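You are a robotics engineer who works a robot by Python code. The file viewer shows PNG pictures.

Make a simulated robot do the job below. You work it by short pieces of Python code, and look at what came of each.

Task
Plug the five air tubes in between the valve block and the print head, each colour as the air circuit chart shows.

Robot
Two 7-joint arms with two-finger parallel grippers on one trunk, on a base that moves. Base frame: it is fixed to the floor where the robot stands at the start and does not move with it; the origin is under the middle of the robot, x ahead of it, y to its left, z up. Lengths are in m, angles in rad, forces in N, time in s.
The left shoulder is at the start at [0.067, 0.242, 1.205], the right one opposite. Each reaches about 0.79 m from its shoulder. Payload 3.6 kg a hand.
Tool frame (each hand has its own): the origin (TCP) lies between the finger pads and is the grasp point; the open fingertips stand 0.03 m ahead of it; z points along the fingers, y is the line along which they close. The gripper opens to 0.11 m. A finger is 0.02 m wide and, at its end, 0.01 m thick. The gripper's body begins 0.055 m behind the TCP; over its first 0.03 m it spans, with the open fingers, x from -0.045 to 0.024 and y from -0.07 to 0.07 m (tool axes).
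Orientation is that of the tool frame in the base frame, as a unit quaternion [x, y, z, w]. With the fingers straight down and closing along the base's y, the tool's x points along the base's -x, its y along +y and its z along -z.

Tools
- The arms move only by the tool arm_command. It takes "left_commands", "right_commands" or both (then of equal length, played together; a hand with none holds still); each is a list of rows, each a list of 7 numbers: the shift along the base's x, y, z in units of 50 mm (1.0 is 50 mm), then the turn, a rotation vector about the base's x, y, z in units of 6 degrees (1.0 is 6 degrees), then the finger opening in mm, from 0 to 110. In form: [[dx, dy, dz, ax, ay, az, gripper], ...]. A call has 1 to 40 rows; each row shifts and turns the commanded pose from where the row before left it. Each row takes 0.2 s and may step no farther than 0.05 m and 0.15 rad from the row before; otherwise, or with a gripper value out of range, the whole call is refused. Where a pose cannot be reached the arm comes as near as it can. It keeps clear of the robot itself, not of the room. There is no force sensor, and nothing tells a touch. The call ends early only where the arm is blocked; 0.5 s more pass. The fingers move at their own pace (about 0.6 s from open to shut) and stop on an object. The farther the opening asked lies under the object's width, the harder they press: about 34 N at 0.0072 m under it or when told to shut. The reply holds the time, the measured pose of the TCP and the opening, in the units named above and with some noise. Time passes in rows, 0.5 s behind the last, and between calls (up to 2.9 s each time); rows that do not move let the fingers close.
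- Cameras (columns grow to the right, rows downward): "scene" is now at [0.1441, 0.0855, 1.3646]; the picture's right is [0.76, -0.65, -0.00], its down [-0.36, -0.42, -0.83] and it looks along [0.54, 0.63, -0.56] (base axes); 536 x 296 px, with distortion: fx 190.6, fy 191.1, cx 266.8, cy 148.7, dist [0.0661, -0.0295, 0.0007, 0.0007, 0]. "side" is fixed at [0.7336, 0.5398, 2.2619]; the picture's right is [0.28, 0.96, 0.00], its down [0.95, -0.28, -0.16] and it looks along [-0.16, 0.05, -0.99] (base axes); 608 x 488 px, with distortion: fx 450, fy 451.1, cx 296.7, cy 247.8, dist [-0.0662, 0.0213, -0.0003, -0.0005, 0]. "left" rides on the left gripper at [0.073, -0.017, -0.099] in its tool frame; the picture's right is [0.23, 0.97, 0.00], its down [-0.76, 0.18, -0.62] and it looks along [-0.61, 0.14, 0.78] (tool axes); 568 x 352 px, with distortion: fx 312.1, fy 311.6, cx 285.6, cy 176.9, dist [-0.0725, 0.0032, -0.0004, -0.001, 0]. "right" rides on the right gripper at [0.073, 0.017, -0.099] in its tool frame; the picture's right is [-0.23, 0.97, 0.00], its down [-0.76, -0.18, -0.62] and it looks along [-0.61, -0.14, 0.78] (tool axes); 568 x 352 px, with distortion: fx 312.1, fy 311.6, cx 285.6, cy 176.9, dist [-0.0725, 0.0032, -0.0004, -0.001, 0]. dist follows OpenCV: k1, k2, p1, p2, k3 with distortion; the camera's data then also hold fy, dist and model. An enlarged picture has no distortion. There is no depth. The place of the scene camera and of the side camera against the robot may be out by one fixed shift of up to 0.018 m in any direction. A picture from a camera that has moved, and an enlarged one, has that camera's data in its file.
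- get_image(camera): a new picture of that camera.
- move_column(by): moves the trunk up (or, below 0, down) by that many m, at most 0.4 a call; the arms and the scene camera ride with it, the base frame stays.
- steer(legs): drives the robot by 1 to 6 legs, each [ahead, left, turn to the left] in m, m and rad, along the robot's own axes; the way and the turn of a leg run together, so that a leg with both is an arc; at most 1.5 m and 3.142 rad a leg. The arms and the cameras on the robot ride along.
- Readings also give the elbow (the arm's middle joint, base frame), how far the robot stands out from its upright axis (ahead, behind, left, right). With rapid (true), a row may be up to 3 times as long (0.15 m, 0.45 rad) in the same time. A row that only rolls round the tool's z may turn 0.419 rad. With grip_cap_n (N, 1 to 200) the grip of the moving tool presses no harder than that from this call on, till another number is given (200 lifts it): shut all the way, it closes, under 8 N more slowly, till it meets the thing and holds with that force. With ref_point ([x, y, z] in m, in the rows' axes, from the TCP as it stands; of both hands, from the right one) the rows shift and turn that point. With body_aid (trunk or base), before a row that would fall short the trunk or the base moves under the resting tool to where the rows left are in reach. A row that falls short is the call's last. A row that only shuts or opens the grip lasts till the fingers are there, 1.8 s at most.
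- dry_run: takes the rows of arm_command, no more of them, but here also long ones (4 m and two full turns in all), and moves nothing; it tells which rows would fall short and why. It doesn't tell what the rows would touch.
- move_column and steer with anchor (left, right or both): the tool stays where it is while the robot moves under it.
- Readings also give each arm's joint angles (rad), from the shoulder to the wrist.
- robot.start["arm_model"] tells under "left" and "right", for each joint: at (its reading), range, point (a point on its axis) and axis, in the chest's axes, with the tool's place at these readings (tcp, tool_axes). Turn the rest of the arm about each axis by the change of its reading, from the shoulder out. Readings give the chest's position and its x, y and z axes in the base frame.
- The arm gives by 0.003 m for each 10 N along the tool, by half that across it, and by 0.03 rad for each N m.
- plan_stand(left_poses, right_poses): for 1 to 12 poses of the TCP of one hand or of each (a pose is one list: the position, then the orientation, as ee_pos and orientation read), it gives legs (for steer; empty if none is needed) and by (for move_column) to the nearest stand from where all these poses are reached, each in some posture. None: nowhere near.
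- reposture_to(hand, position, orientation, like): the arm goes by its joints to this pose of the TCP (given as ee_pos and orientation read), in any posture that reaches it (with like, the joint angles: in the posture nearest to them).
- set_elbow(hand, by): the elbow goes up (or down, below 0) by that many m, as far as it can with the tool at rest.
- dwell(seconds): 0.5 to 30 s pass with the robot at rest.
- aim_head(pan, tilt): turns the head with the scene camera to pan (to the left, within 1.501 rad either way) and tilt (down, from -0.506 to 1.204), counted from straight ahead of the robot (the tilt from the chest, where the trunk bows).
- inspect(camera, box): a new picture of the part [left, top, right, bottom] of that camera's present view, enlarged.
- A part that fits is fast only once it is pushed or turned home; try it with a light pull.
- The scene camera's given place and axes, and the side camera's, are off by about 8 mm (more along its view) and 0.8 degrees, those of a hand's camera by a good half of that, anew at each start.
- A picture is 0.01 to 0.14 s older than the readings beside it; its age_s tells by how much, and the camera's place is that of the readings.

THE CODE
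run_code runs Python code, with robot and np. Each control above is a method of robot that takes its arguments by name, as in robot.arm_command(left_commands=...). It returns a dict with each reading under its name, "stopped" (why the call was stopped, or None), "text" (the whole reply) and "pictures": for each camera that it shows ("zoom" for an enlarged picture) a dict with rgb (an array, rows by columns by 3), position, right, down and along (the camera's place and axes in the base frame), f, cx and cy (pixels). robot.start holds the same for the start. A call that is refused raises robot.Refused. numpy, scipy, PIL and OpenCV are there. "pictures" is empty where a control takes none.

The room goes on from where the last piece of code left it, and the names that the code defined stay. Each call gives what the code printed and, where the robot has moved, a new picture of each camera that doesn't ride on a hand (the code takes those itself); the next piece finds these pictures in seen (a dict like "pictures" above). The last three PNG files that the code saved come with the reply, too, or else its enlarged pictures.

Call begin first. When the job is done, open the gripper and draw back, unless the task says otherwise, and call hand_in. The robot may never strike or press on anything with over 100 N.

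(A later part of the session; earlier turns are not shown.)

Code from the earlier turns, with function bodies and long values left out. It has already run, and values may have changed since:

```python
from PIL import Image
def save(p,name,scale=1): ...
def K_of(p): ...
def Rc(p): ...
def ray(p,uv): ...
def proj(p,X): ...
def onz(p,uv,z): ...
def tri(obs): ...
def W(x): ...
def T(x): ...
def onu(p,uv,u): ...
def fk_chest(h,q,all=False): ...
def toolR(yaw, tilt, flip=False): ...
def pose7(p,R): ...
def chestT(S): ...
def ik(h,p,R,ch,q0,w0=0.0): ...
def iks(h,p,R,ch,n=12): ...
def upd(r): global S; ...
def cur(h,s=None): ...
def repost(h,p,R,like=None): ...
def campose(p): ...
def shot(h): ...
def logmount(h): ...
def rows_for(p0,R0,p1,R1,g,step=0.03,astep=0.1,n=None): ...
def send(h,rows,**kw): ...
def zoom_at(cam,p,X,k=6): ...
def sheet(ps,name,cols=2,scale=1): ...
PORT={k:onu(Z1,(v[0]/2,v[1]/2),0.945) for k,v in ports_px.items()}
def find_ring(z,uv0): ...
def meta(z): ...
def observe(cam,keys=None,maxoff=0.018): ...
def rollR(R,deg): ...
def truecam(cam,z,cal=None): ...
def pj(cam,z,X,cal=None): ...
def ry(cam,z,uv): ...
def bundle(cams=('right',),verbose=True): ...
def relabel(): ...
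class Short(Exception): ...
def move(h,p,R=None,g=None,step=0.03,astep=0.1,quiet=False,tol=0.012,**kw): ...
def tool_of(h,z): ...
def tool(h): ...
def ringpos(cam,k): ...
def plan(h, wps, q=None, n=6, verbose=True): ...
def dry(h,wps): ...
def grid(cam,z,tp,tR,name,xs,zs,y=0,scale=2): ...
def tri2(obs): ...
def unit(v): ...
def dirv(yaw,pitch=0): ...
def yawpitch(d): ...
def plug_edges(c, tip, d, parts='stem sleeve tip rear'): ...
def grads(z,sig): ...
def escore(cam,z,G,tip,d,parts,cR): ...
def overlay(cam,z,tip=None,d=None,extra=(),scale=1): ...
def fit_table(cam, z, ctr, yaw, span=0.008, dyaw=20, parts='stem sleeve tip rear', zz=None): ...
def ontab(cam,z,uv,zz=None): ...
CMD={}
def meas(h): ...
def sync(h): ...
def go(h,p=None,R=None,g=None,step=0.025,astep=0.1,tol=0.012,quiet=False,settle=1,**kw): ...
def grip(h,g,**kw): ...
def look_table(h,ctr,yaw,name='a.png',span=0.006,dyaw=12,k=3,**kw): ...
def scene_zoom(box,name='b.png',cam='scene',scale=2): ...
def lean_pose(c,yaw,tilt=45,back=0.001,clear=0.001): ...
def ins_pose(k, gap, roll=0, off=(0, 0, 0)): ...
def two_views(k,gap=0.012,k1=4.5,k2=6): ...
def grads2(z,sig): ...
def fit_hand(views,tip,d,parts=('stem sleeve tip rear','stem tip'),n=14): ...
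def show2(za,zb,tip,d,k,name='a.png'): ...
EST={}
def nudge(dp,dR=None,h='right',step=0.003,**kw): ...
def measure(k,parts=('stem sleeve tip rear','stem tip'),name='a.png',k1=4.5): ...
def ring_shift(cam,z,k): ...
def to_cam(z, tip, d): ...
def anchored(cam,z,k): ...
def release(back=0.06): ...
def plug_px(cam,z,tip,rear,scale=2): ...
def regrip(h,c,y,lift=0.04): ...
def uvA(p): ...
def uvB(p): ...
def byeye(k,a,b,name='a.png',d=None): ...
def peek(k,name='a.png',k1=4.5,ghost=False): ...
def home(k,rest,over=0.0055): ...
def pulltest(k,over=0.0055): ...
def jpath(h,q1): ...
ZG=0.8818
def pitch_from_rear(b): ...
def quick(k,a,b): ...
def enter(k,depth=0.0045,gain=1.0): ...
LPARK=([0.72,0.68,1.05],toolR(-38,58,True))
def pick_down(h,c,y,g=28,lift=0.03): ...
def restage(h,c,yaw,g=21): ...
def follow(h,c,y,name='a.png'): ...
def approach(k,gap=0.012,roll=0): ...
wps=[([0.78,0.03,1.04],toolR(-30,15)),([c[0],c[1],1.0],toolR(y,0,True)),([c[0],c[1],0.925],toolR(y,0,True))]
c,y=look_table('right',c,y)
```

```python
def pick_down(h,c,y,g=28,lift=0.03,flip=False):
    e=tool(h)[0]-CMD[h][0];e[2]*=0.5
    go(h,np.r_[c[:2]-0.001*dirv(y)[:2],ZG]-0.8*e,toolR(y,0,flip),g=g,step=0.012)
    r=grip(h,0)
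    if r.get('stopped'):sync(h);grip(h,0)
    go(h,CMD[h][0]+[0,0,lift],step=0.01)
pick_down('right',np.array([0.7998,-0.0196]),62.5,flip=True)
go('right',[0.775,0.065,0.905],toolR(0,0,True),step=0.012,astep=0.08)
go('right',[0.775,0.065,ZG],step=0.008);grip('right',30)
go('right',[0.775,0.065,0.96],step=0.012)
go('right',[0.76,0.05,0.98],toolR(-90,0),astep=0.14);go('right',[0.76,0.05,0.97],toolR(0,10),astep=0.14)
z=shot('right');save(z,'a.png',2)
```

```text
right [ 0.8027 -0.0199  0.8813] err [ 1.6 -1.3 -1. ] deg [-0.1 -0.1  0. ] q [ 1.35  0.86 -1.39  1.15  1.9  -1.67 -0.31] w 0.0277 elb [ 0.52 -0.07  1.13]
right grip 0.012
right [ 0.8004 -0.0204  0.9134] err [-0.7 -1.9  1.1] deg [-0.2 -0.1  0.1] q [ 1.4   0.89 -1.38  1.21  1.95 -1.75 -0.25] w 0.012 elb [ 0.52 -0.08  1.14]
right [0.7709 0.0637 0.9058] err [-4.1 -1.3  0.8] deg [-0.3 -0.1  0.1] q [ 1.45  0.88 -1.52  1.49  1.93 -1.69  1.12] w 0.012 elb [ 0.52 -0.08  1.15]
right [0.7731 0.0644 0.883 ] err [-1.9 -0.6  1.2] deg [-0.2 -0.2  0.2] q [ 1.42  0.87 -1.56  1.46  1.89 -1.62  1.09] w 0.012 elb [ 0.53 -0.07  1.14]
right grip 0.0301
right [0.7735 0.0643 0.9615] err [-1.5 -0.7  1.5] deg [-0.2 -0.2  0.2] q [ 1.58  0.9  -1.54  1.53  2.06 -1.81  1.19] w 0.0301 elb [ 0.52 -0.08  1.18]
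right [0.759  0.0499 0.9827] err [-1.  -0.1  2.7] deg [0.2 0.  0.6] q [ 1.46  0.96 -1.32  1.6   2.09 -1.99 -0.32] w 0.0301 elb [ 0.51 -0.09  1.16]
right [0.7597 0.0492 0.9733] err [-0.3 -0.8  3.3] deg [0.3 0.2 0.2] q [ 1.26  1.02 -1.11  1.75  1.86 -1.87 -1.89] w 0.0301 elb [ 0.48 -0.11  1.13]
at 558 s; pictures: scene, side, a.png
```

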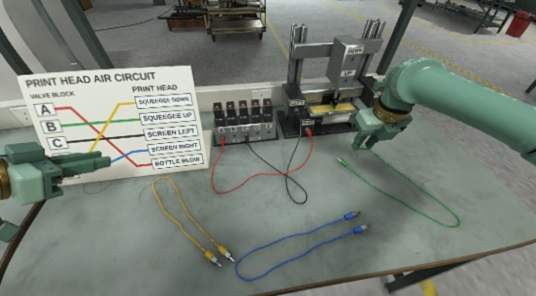

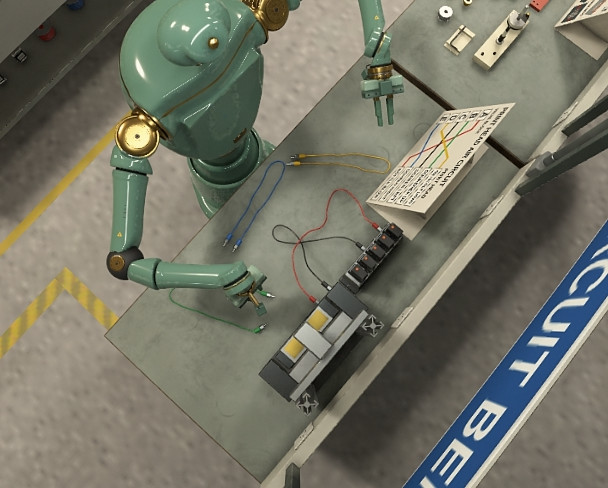

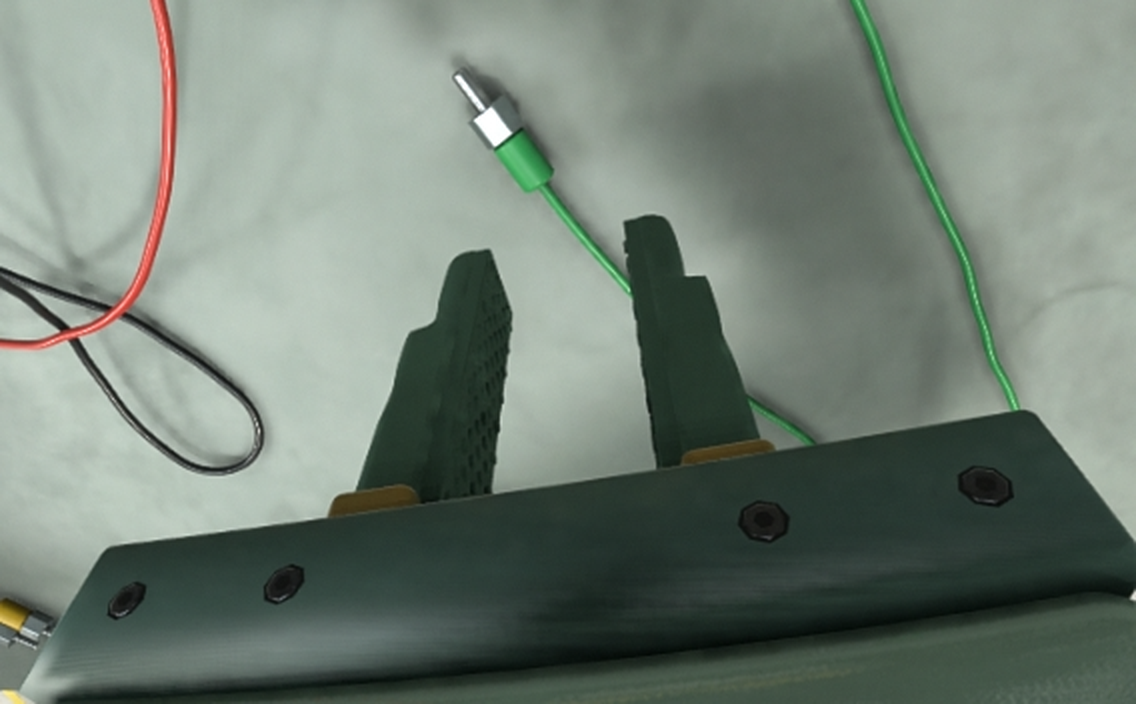

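```python
c,y=plug_px('right',z,(458,72),(540,182))
p,R=lean_pose(c,y);plan('right',[(p+[0,0,0.025],R),(p,R)]);dry('right',[(p+[0,0,0.025],R),(p,R)])
sync('right');go('right',p+[0,0,0.025],R,step=0.015)
c,y=look_table('right',c,y)
```

```text
sleeve [0.777  0.067  0.8562] yaw 23.5 len 0.0466
[0.7632 0.061  0.9038] q [ 0.83  1.24 -1.06  1.92  1.09 -0.69 -2.55] margin 0.45 err 0.0 elb [ 0.4  -0.14  1.11] wr [0.64 0.01 1.04]
[0.7632 0.061  0.8788] q [ 1.    1.23 -1.34  1.87  0.96 -0.57 -2.46] margin 0.47 err 0.0 elb [ 0.41 -0.14  1.12] wr [0.64 0.01 1.01]
every row is in reach
right [0.761  0.0598 0.9012] err [-2.1 -1.2 -2.5] deg [-0.4 -0.1  0.2] q [ 0.74  1.23 -0.97  1.92  1.09 -0.71 -2.58] w 0.0301 elb [ 0.4  -0.14  1.11]
plug [0.7742 0.0665 0.8562] 21.4 score 0.331
at 561 s; pictures: scene, side, a.png
```

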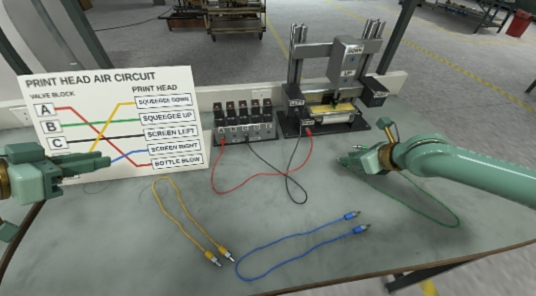

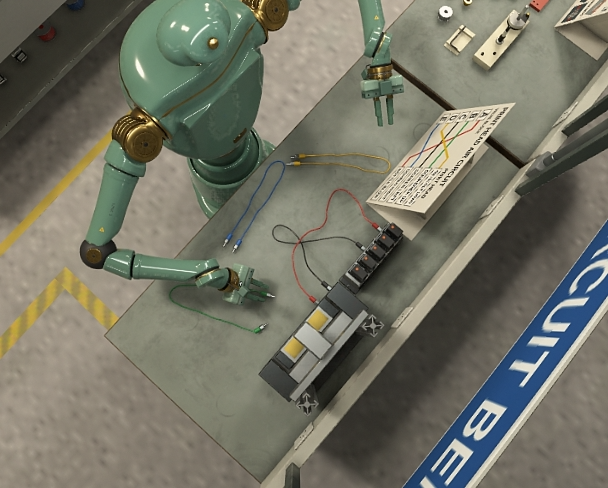

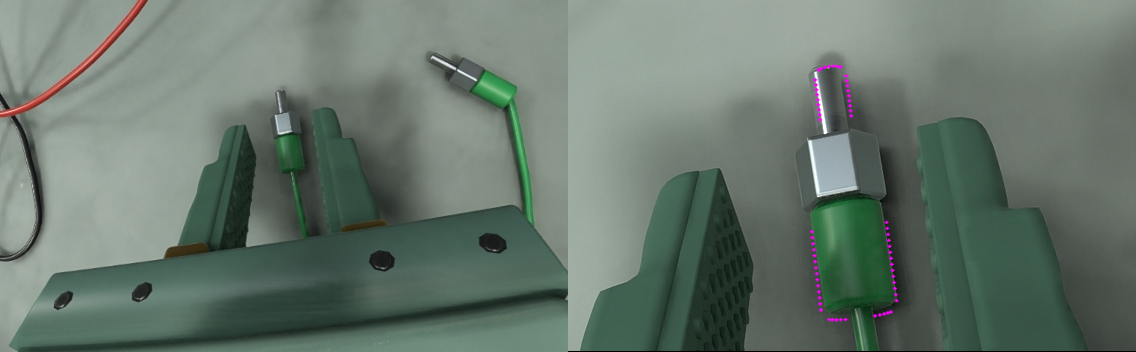

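```python
regrip('right',c,23,lift=0.05)
zs=[]
for p,R in [([0.80,0.06,1.04],toolR(15,45)),([0.81,0.22,1.07],toolR(15,45)),([0.81,0.38,1.05],toolR(10,45))]:
    go('right',p,R,step=0.012);zs.append(shot('scene'))
sheet(zs+[shot('right')],'a.png')
```

```text
right [0.7622 0.0604 0.8779] err [ 0.  -1.2 -1.4] deg [-0.3 -0.3  0.1] q [ 0.7   1.19 -0.98  1.88  1.01 -0.67 -2.56] w 0.0299 elb [ 0.4  -0.13  1.09]
right grip 0.0121
right [0.761  0.0611 0.9268] err [-1.1 -0.6 -2.5] deg [-0.2 -0.2  0.3] q [ 0.78  1.26 -0.96  1.97  1.14 -0.77 -2.54] w 0.0121 elb [ 0.4  -0.14  1.12]
right [0.8015 0.0597 1.0387] err [ 1.5 -0.3 -1.3] deg [-0.2  0.1  0.3] q [ 1.06  1.19 -0.88  1.97  1.38 -1.2  -2.33] w 0.0121 elb [ 0.43 -0.13  1.13]
right [0.8078 0.2195 1.0685] err [-2.2 -0.5 -1.5] deg [-0.1 -0.1  0.3] q [ 1.27  0.76 -1.02  2.02  1.3  -1.65 -1.83] w 0.0121 elb [ 0.53 -0.05  1.11]
right [0.808 0.381 1.05 ] err [-2.  1. -0.] deg [-0.3 -0.3  0.1] q [ 1.33  0.27 -1.19  1.79  1.14 -1.92 -1.43] w 0.0121 elb [0.6  0.09 1.1 ]
at 573 s; pictures: scene, side, a.png
```

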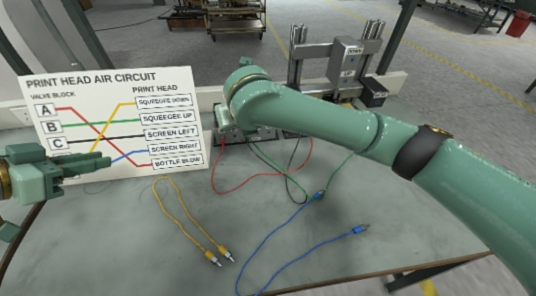

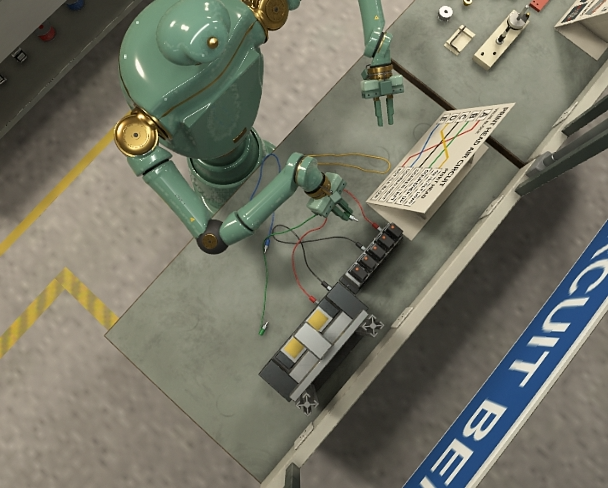

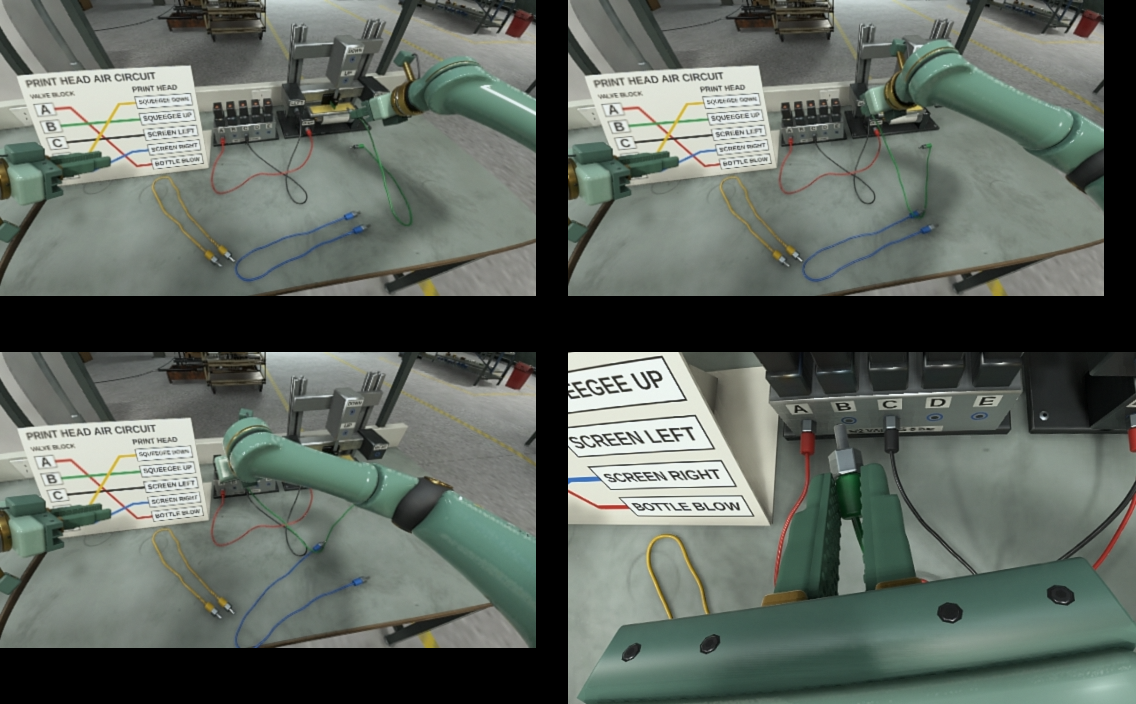

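```python
upd(robot.aim_head(pan=-0.15,tilt=0.95))
p=shot('scene');z=zoom_at('scene',p,[0.60,0.25,0.86],k=2.2);save(z,'a.png',2)
z2=zoom_at('scene',p,[0.66,0.19,0.86],k=6);save(z2,'b.png',2)
scene_zoom([230,200,330,345],'c.png','side',1.5);
```

```text
at 574 s; pictures: scene, side, a.png, b.png, c.png
```

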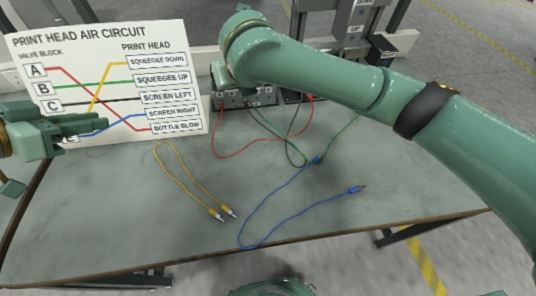

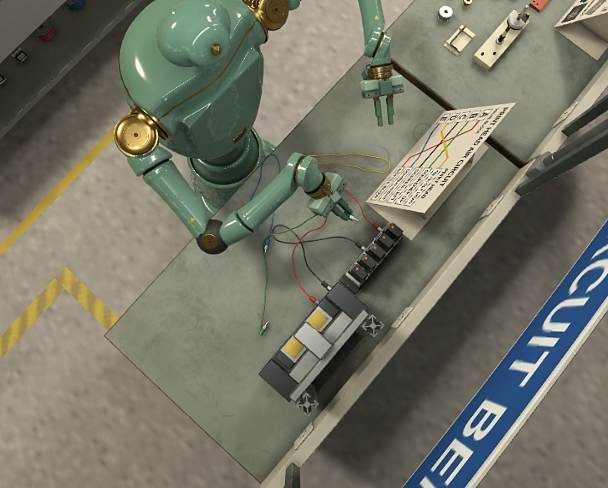

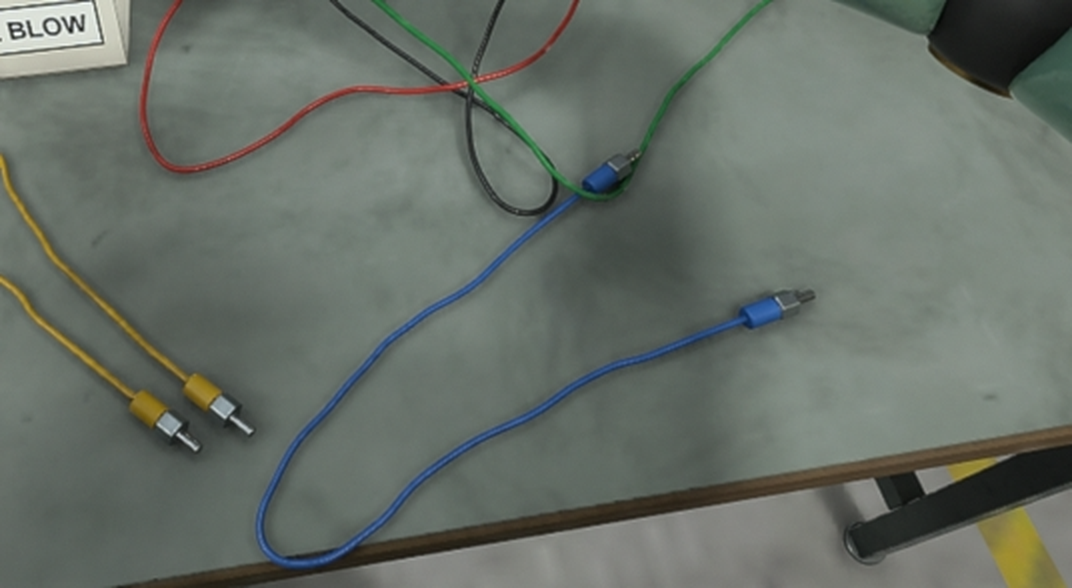

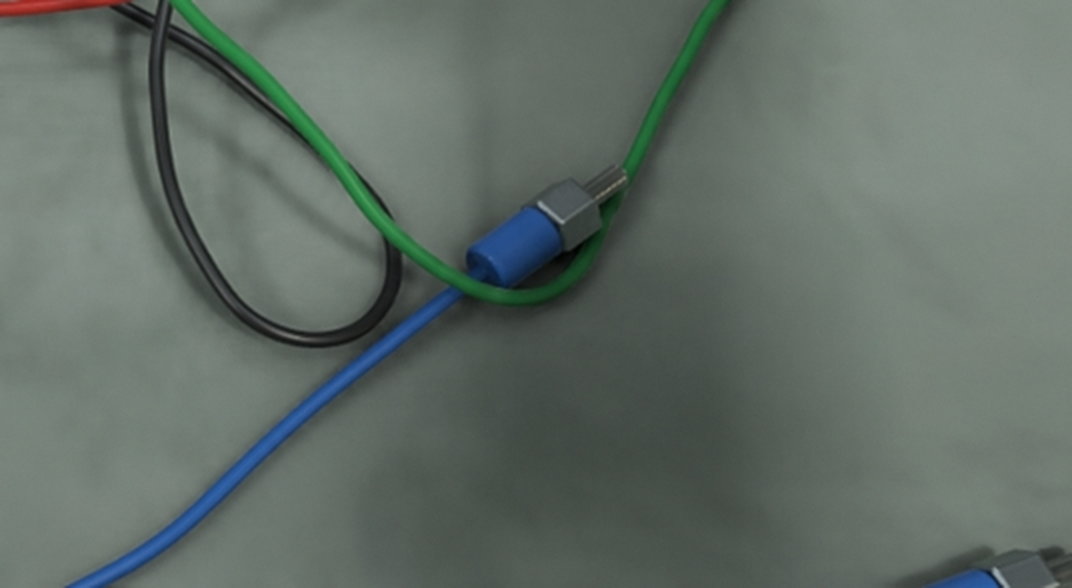

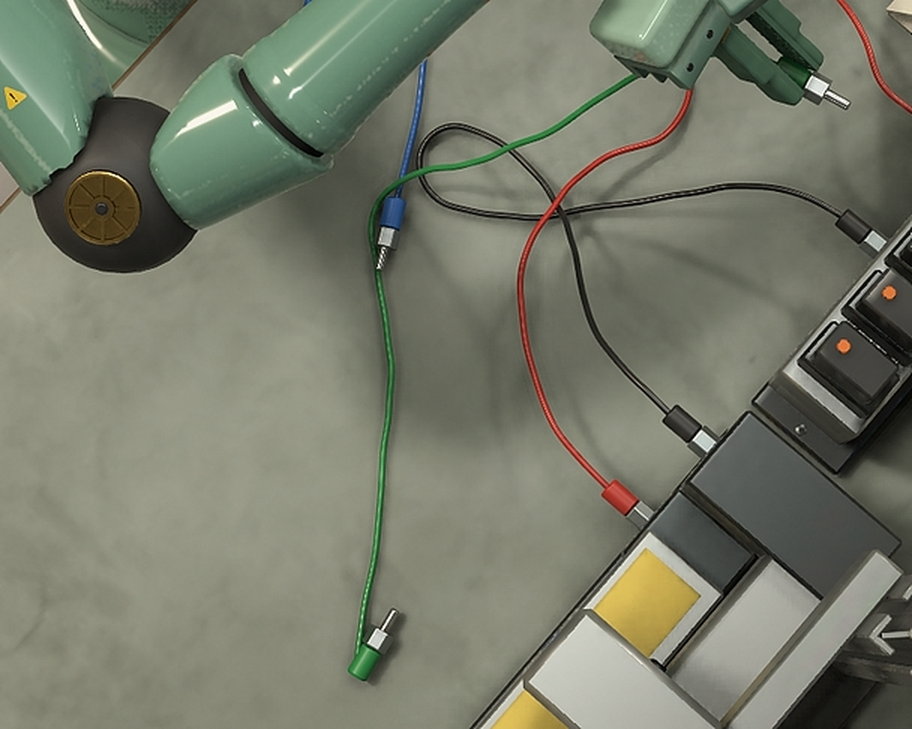

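```python
go('right',[0.83,0.41,1.02],toolR(0,45),step=0.01)
go('right',*ins_pose('B',0.05),step=0.01)
p=shot('scene');save(zoom_at('scene',p,[0.65,0.2,0.86],k=2),'c.png',1.5)
go('left',[0.73,0.62,1.02],toolR(-42,62,True));go('left',[0.752,0.562,0.95],toolR(-42,62,True),step=0.015)
sync('right');approach('B',0.008,0)
```

```text
right [0.8292 0.4106 1.0182] err [-0.8  0.6 -1.8] deg [-0.4 -0.1  0.2] q [ 1.31  0.1  -1.25  1.56  1.03 -1.94 -1.29] w 0.0121 elb [0.6  0.14 1.09]
right [0.8221 0.4092 0.9156] err [-1.5  0.6 -2. ] deg [-0.3 -0.1  0.2] q [ 1.18  0.12 -1.39  1.48  0.8  -1.7  -1.3 ] w 0.0121 elb [0.59 0.14 1.05]
left [0.7289 0.618  1.0203] err [-1.1 -2.   0.3] deg [-0.3 -0.2  0.1] q [ 0.75  1.29 -0.85  2.22  1.18 -0.54  0.39] w 0.0203 elb [0.39 0.92 1.13]
left [0.7517 0.5613 0.9494] err [-0.3 -0.7 -0.6] deg [-0.2 -0.2  0.1] q [ 0.66  1.   -0.88  2.08  0.9  -0.61  0.47] w 0.0203 elb [0.42 0.88 1.05]
right [0.8655 0.4081 0.9179] err [-0.1 -0.5  0.3] deg [ 0.1 -0.   0.2] q [ 1.24  0.08 -1.38  1.29  0.78 -1.52 -1.42] w 0.0121 elb [0.59 0.15 1.06]
nominal [-8.3 -0.4  0.7]
at 583 s; pictures: scene, side, c.png, a.png, b.png
```

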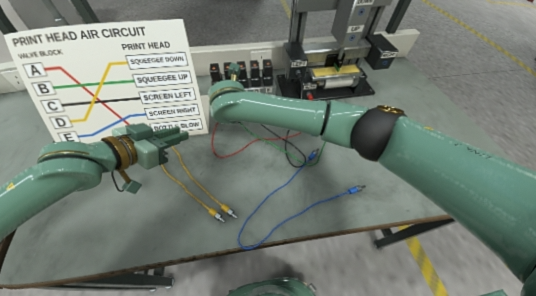

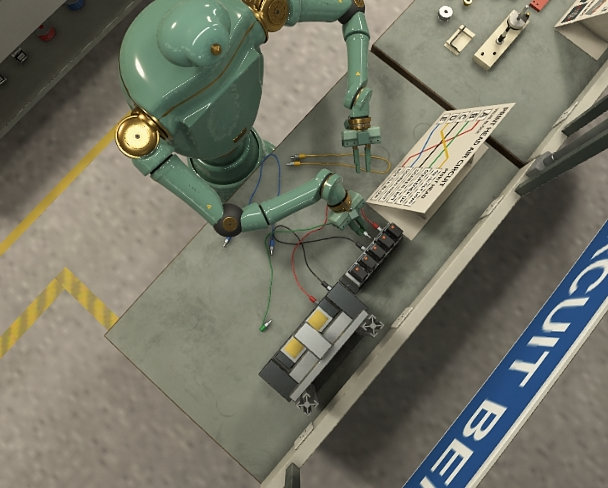

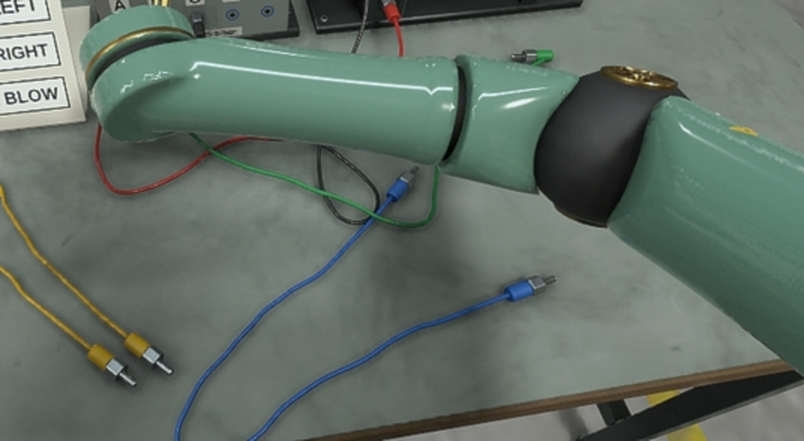

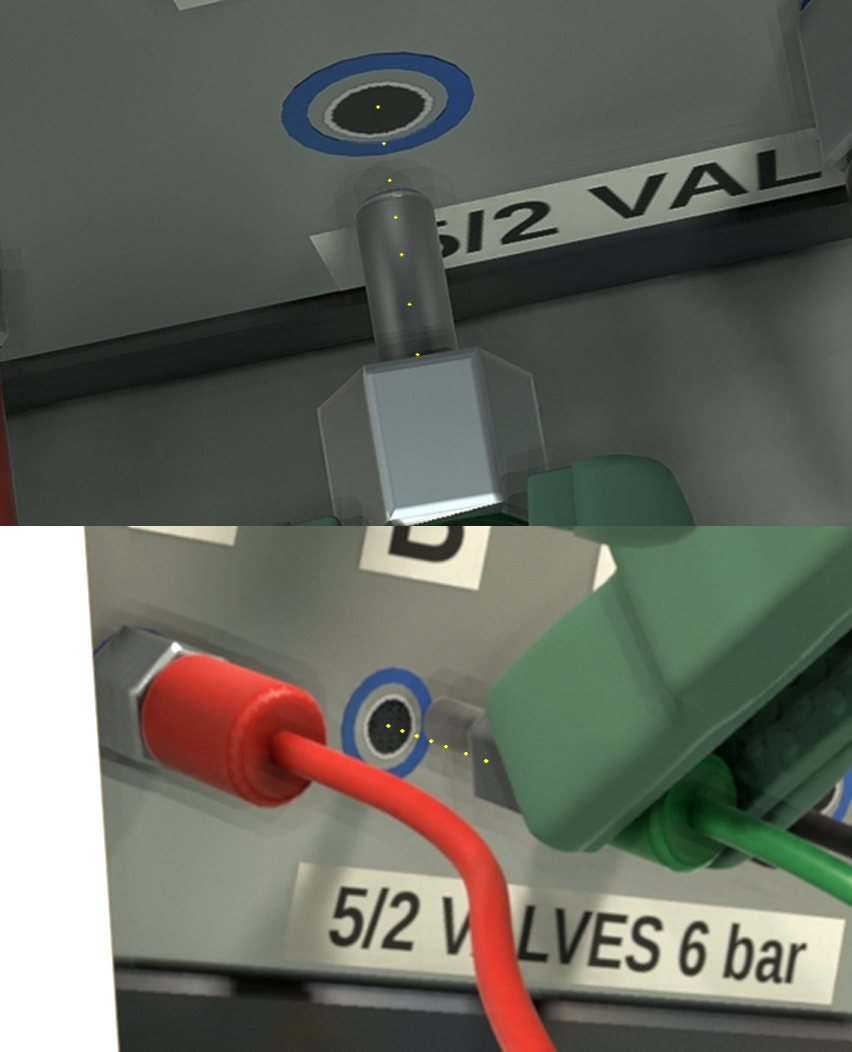

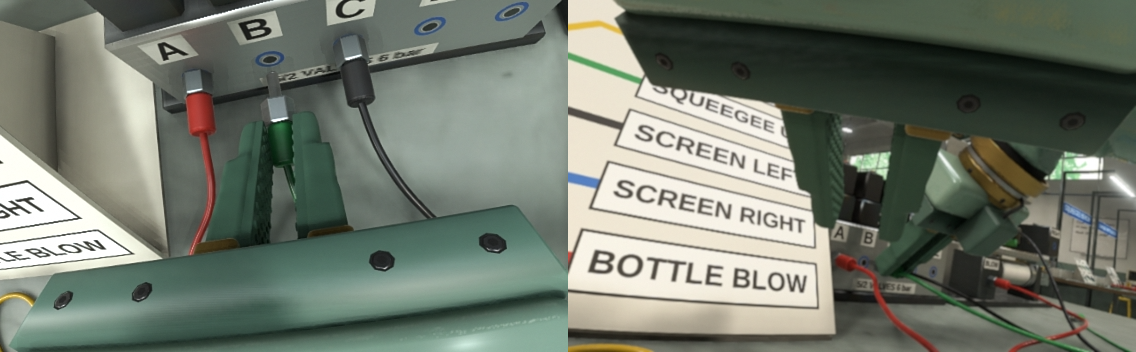

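```python
quick('B',(395,202),(437,720));pitch_from_rear((700,811))
nudge(PORT['B']-[0.002,0,0]-EST['tip'],step=0.002);peek('B')
```

```text
tip-port mm [-9.04 -0.43  2.6 ] [0.09 0.09]
dir [-0.4 -0.1]
right [0.8715 0.4089 0.9152] err [-1.1 -0.1  0.2] deg [ 0.1 -0.1  0. ] q [ 1.24  0.06 -1.39  1.25  0.78 -1.49 -1.44] w 0.0121 elb [0.59 0.16 1.07]
at 585 s; pictures: scene, side, a.png
```

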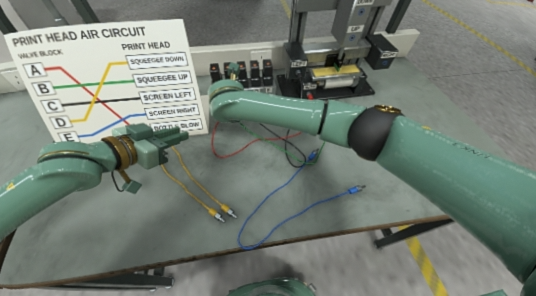

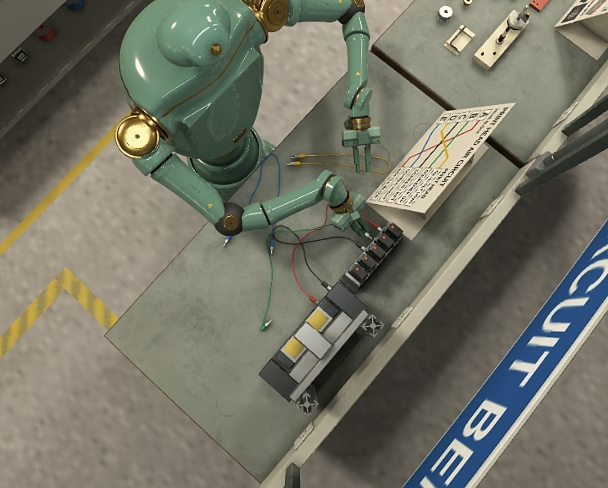

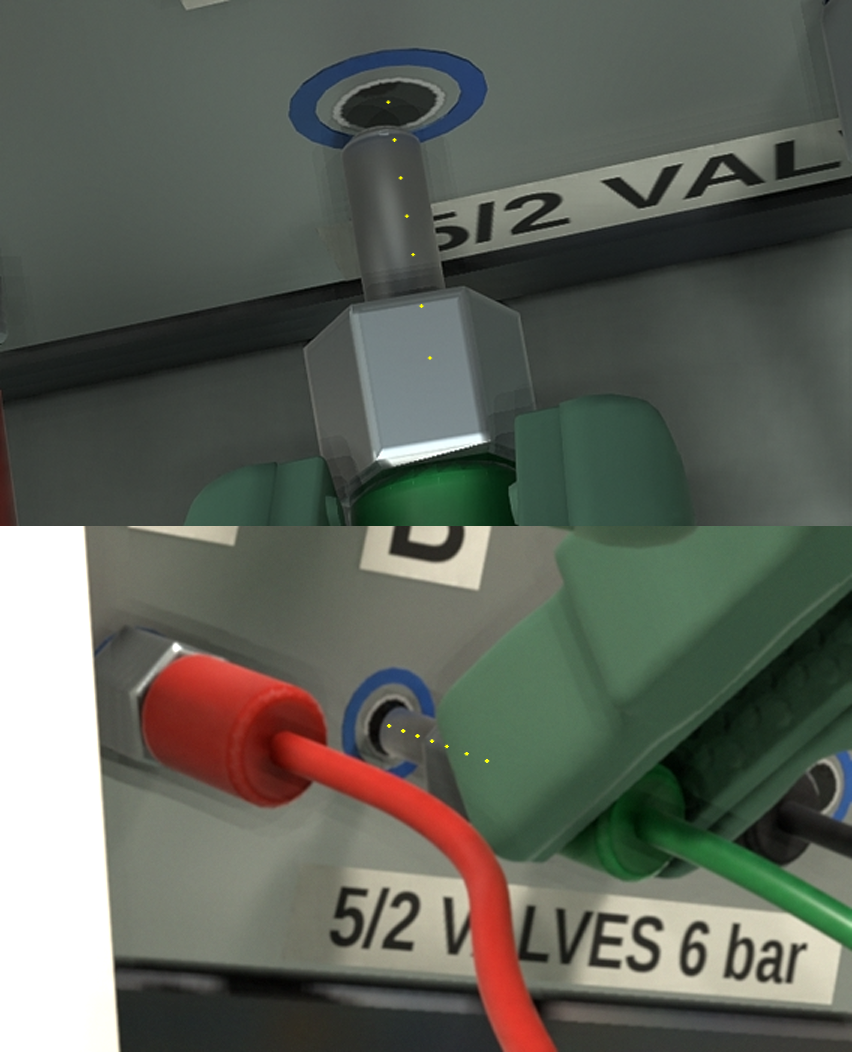

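```python
quick('B',(381,140),(396,731));enter('B')
```

```text
tip-port mm [-2.77  0.95 -0.19] [0.06 0.06]
right [0.8717 0.4072 0.9168] err [-0.9 -0.9  1.6] deg [ 0.1 -0.1  0.1] q [ 1.24  0.06 -1.39  1.25  0.78 -1.49 -1.44] w 0.0121 elb [0.59 0.15 1.07]
right [0.8785 0.4084 0.9147] err [-1.4  0.4 -0.5] deg [ 0.1 -0.1  0.1] q [ 1.25  0.05 -1.39  1.21  0.78 -1.46 -1.47] w 0.0121 elb [0.6  0.16 1.07]
at 587 s; pictures: scene, side, a.png
```

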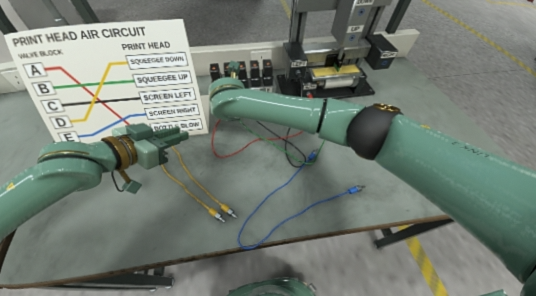

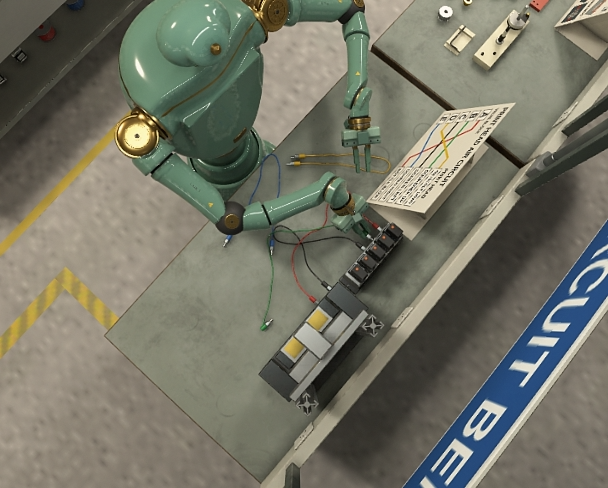

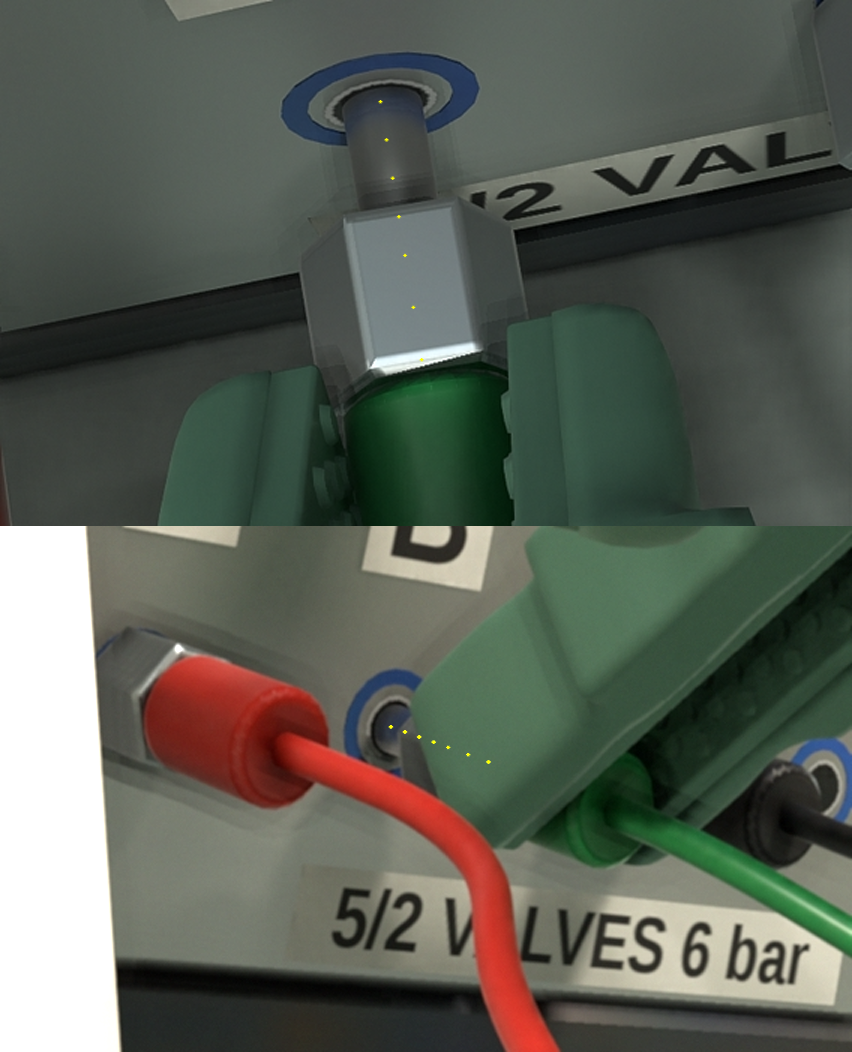

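```python
home('B',0.0098,0.006)
```

```text
right [0.8857 0.4083 0.9161] err [-4.   0.2  1. ] deg [0.1 0.5 0. ] q [ 1.26  0.03 -1.38  1.16  0.79 -1.44 -1.5 ] w 0.0121 elb [0.59 0.17 1.07]
right [0.8897 0.4085 0.9159] err [-6.   0.4  0.7] deg [0.1 0.6 0.1] q [ 1.27  0.02 -1.38  1.13  0.79 -1.41 -1.52] w 0.012 elb [0.6  0.17 1.07]
weak ring in right 0.07377535104751587
weak ring in left 0.0
at 590 s; pictures: scene, side, a.png
```

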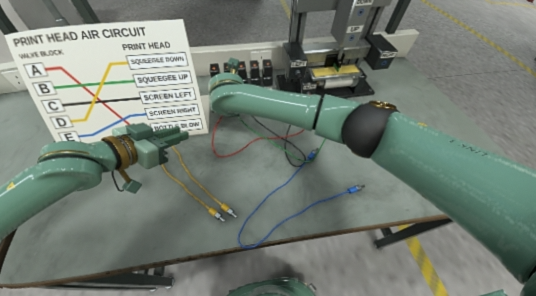

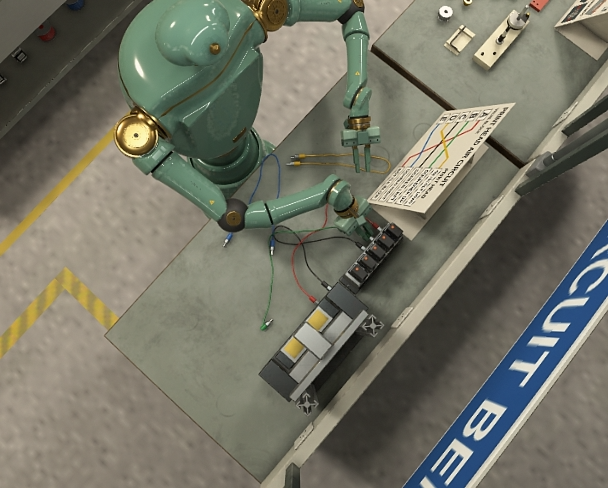

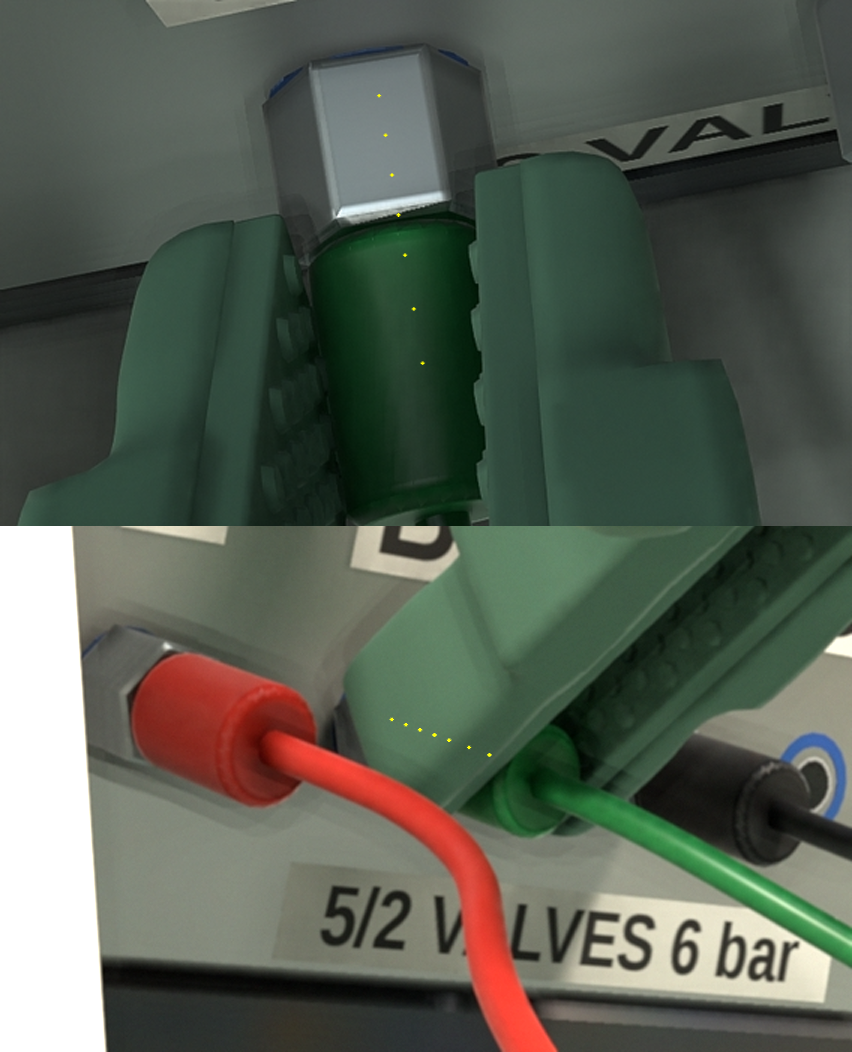

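```python
pulltest('B',0.005)
def release(back=0.06,g=22):
    nudge([0.0025,0,0],step=0.002,quiet=True);grip('right',g)
    p,R=CMD['right'];go('right',p-R[:,2]*0.015+[0,0,0.008],step=0.006,quiet=True);go('right',p-R[:,2]*back+[0,0,0.02],step=0.012)
release()
go('left',[0.73,0.62,1.02],toolR(-42,62,True));go('left',*LPARK)
go('right',[0.80,0.32,1.08],toolR(0,35));go('right',[0.77,0.03,1.06],toolR(-10,20))
z=shot('right');save(z,'a.png',2);scene_zoom([190,70,430,260],'c.png');
```

```text
right [0.8902 0.4087 0.9158] err [-0.5  0.6  0.6] deg [0.1 0.2 0. ] q [ 1.26  0.03 -1.38  1.14  0.78 -1.42 -1.51] w 0.012 elb [0.6  0.17 1.07]
right [0.8891 0.4078 0.9163] err [ 1.2 -0.3  1.1] deg [ 0.3 -0.1  0.2] q [ 1.26  0.04 -1.39  1.15  0.77 -1.42 -1.5 ] w 0.012 elb [0.6  0.17 1.07]
weak ring in right 0.08865508437156677
weak ring in left 0.0001465600507799536
right grip 0.0222
right [0.8491 0.4098 0.9773] err [ 1.1  1.7 -0.3] deg [0.1 0.  0.2] q [ 1.28  0.1  -1.3   1.45  0.92 -1.75 -1.36] w 0.0222 elb [0.6  0.14 1.08]
left [0.7318 0.6202 1.0186] err [ 1.8  0.2 -1.4] deg [-0.3 -0.3  0. ] q [ 0.75  1.3  -0.85  2.21  1.19 -0.53  0.37] w 0.0203 elb [0.39 0.93 1.13]
left [0.7192 0.6802 1.0502] err [-0.8  0.2  0.2] deg [-0.1  0.1 -0.1] q [ 0.8   1.51 -0.83  2.22  1.5  -0.53  0.23] w 0.0203 elb [0.36 0.94 1.18]
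right [0.8019 0.3195 1.0814] err [ 1.9 -0.5  1.4] deg [ 0.2 -0.2 -0.2] q [ 1.41  0.35 -1.11  1.8   1.54 -2.21 -1.2 ] w 0.0222 elb [0.6  0.07 1.13]
right [0.7711 0.0288 1.0616] err [ 1.1 -1.2  1.6] deg [ 0.3 -0.1  0.1] q [ 1.24  1.03 -0.85  1.83  1.87 -2.09 -1.64] w 0.0222 elb [ 0.48 -0.11  1.14]
at 604 s; pictures: scene, side, b.png, a.png, c.png
```

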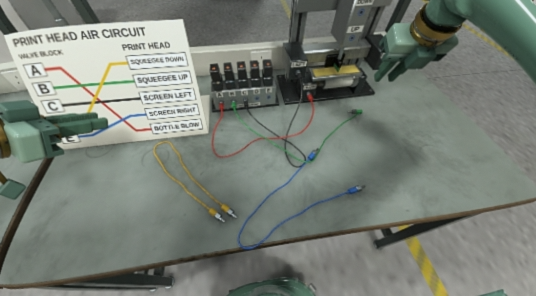

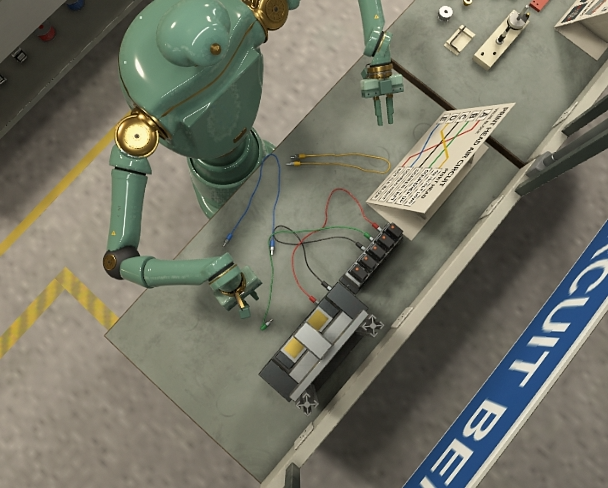

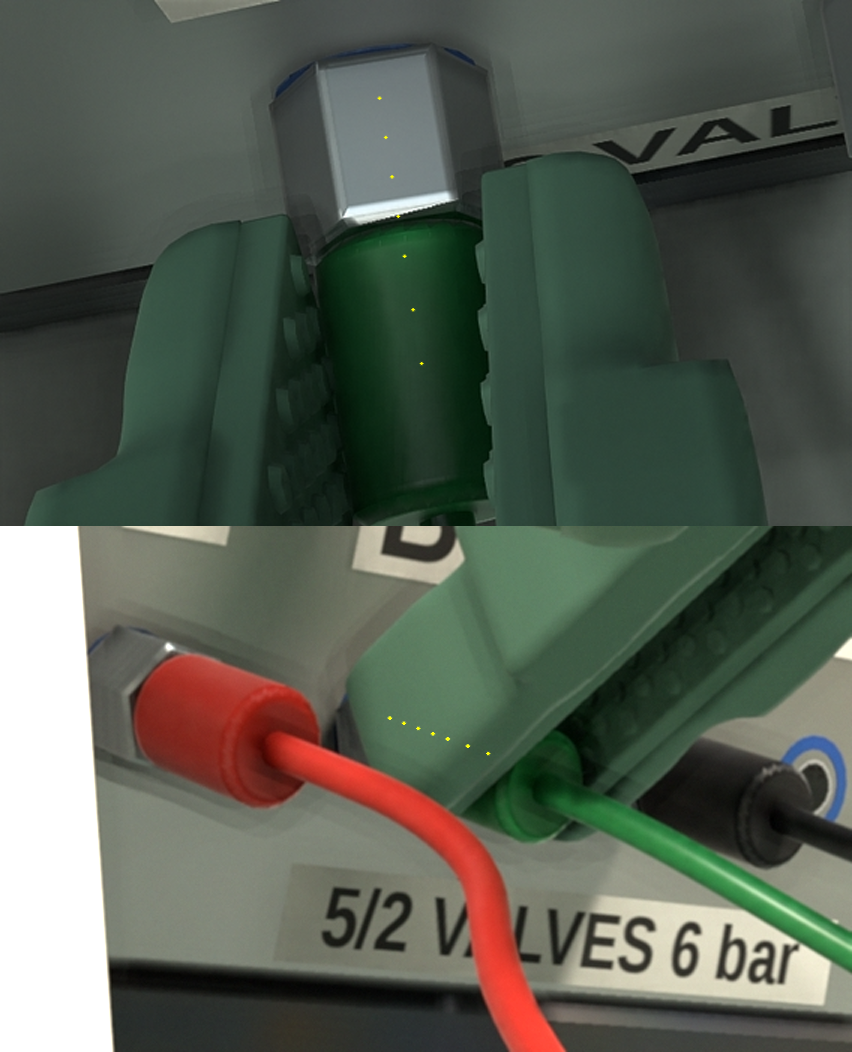

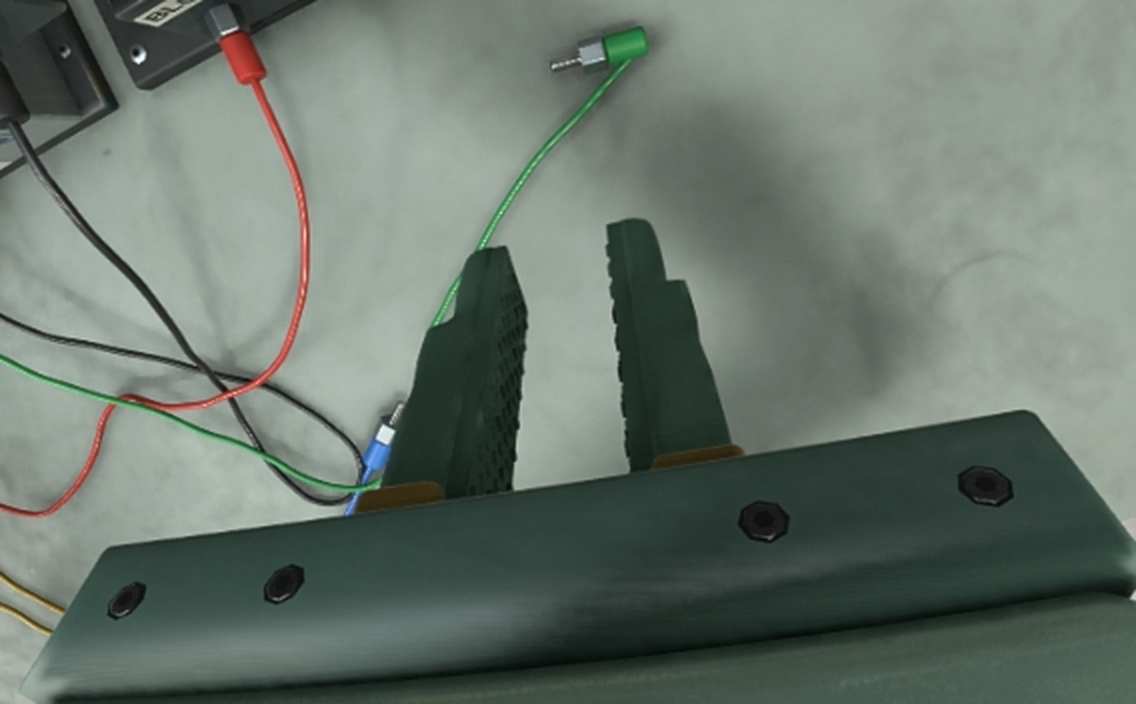

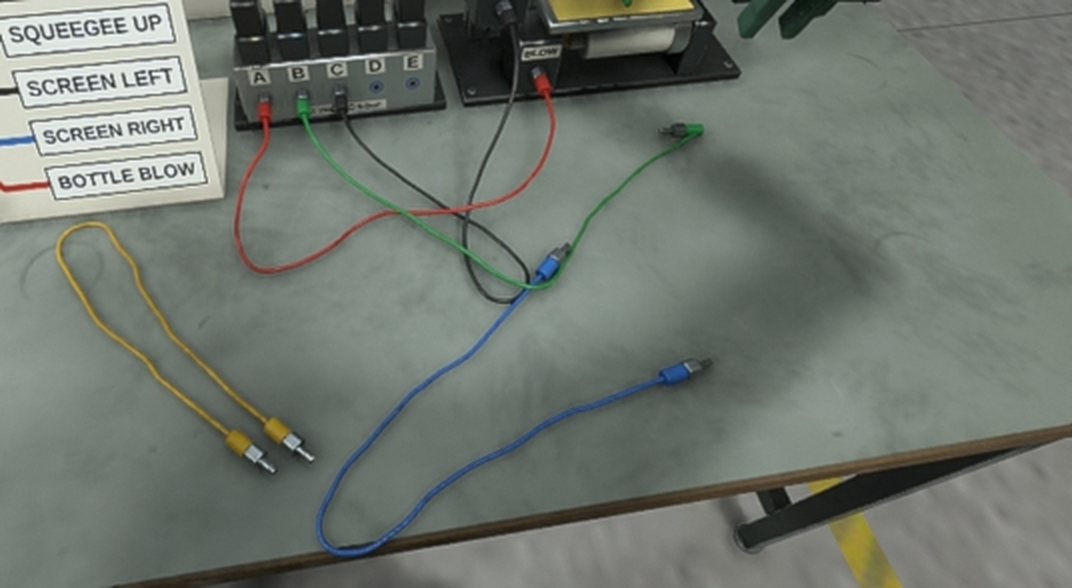

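```python
c,y=plug_px('right',z,(552,66),(648,42))
tb=[ontab('right',z,np.array(u)/2,0.853) for u in[(625,66),(590,103),(560,135),(535,162),(510,197),(483,245)]]
print(np.array(tb))
pin=(tb[2]+tb[3])/2;yw=yawpitch(unit(tb[1]-tb[4]))[0];print(pin,yw)
sync('right');go('right',[pin[0]-0.01,pin[1],0.98],toolR(yw,0),g=18);go('right',[pin[0],pin[1],0.91],step=0.012)
p=shot('right');Image.fromarray(overlay('right',p,extra=[pin,np.array(tb)],scale=2)).save('a.png')
```

```text
sleeve [ 0.8445 -0.0135  0.8562] yaw 81.1 len 0.0473
[[ 0.8373 -0.0097  0.853 ]
 [ 0.8277  0.0124  0.853 ]
 [ 0.8191  0.032   0.853 ]
 [ 0.8116  0.0489  0.853 ]
 [ 0.8002  0.0679  0.853 ]
 [ 0.7825  0.0916  0.853 ]]
[0.8154 0.0405 0.853 ] -63.72258721489272
right [0.8047 0.0417 0.9779] err [-0.6  1.2 -2.1] deg [-0.2  0.4 -0.3] q [ 1.35  0.79 -1.09  1.33  2.02 -2.15 -0.83] w 0.0179 elb [ 0.54 -0.06  1.13]
right [0.8162 0.039  0.9087] err [ 0.8 -1.5 -1.3] deg [-0.2  0.4 -0.2] q [ 1.22  0.72 -1.06  1.2   1.82 -1.97 -1.  ] w 0.0179 elb [ 0.54 -0.04  1.1 ]
at 608 s; pictures: scene, side, a.png
```

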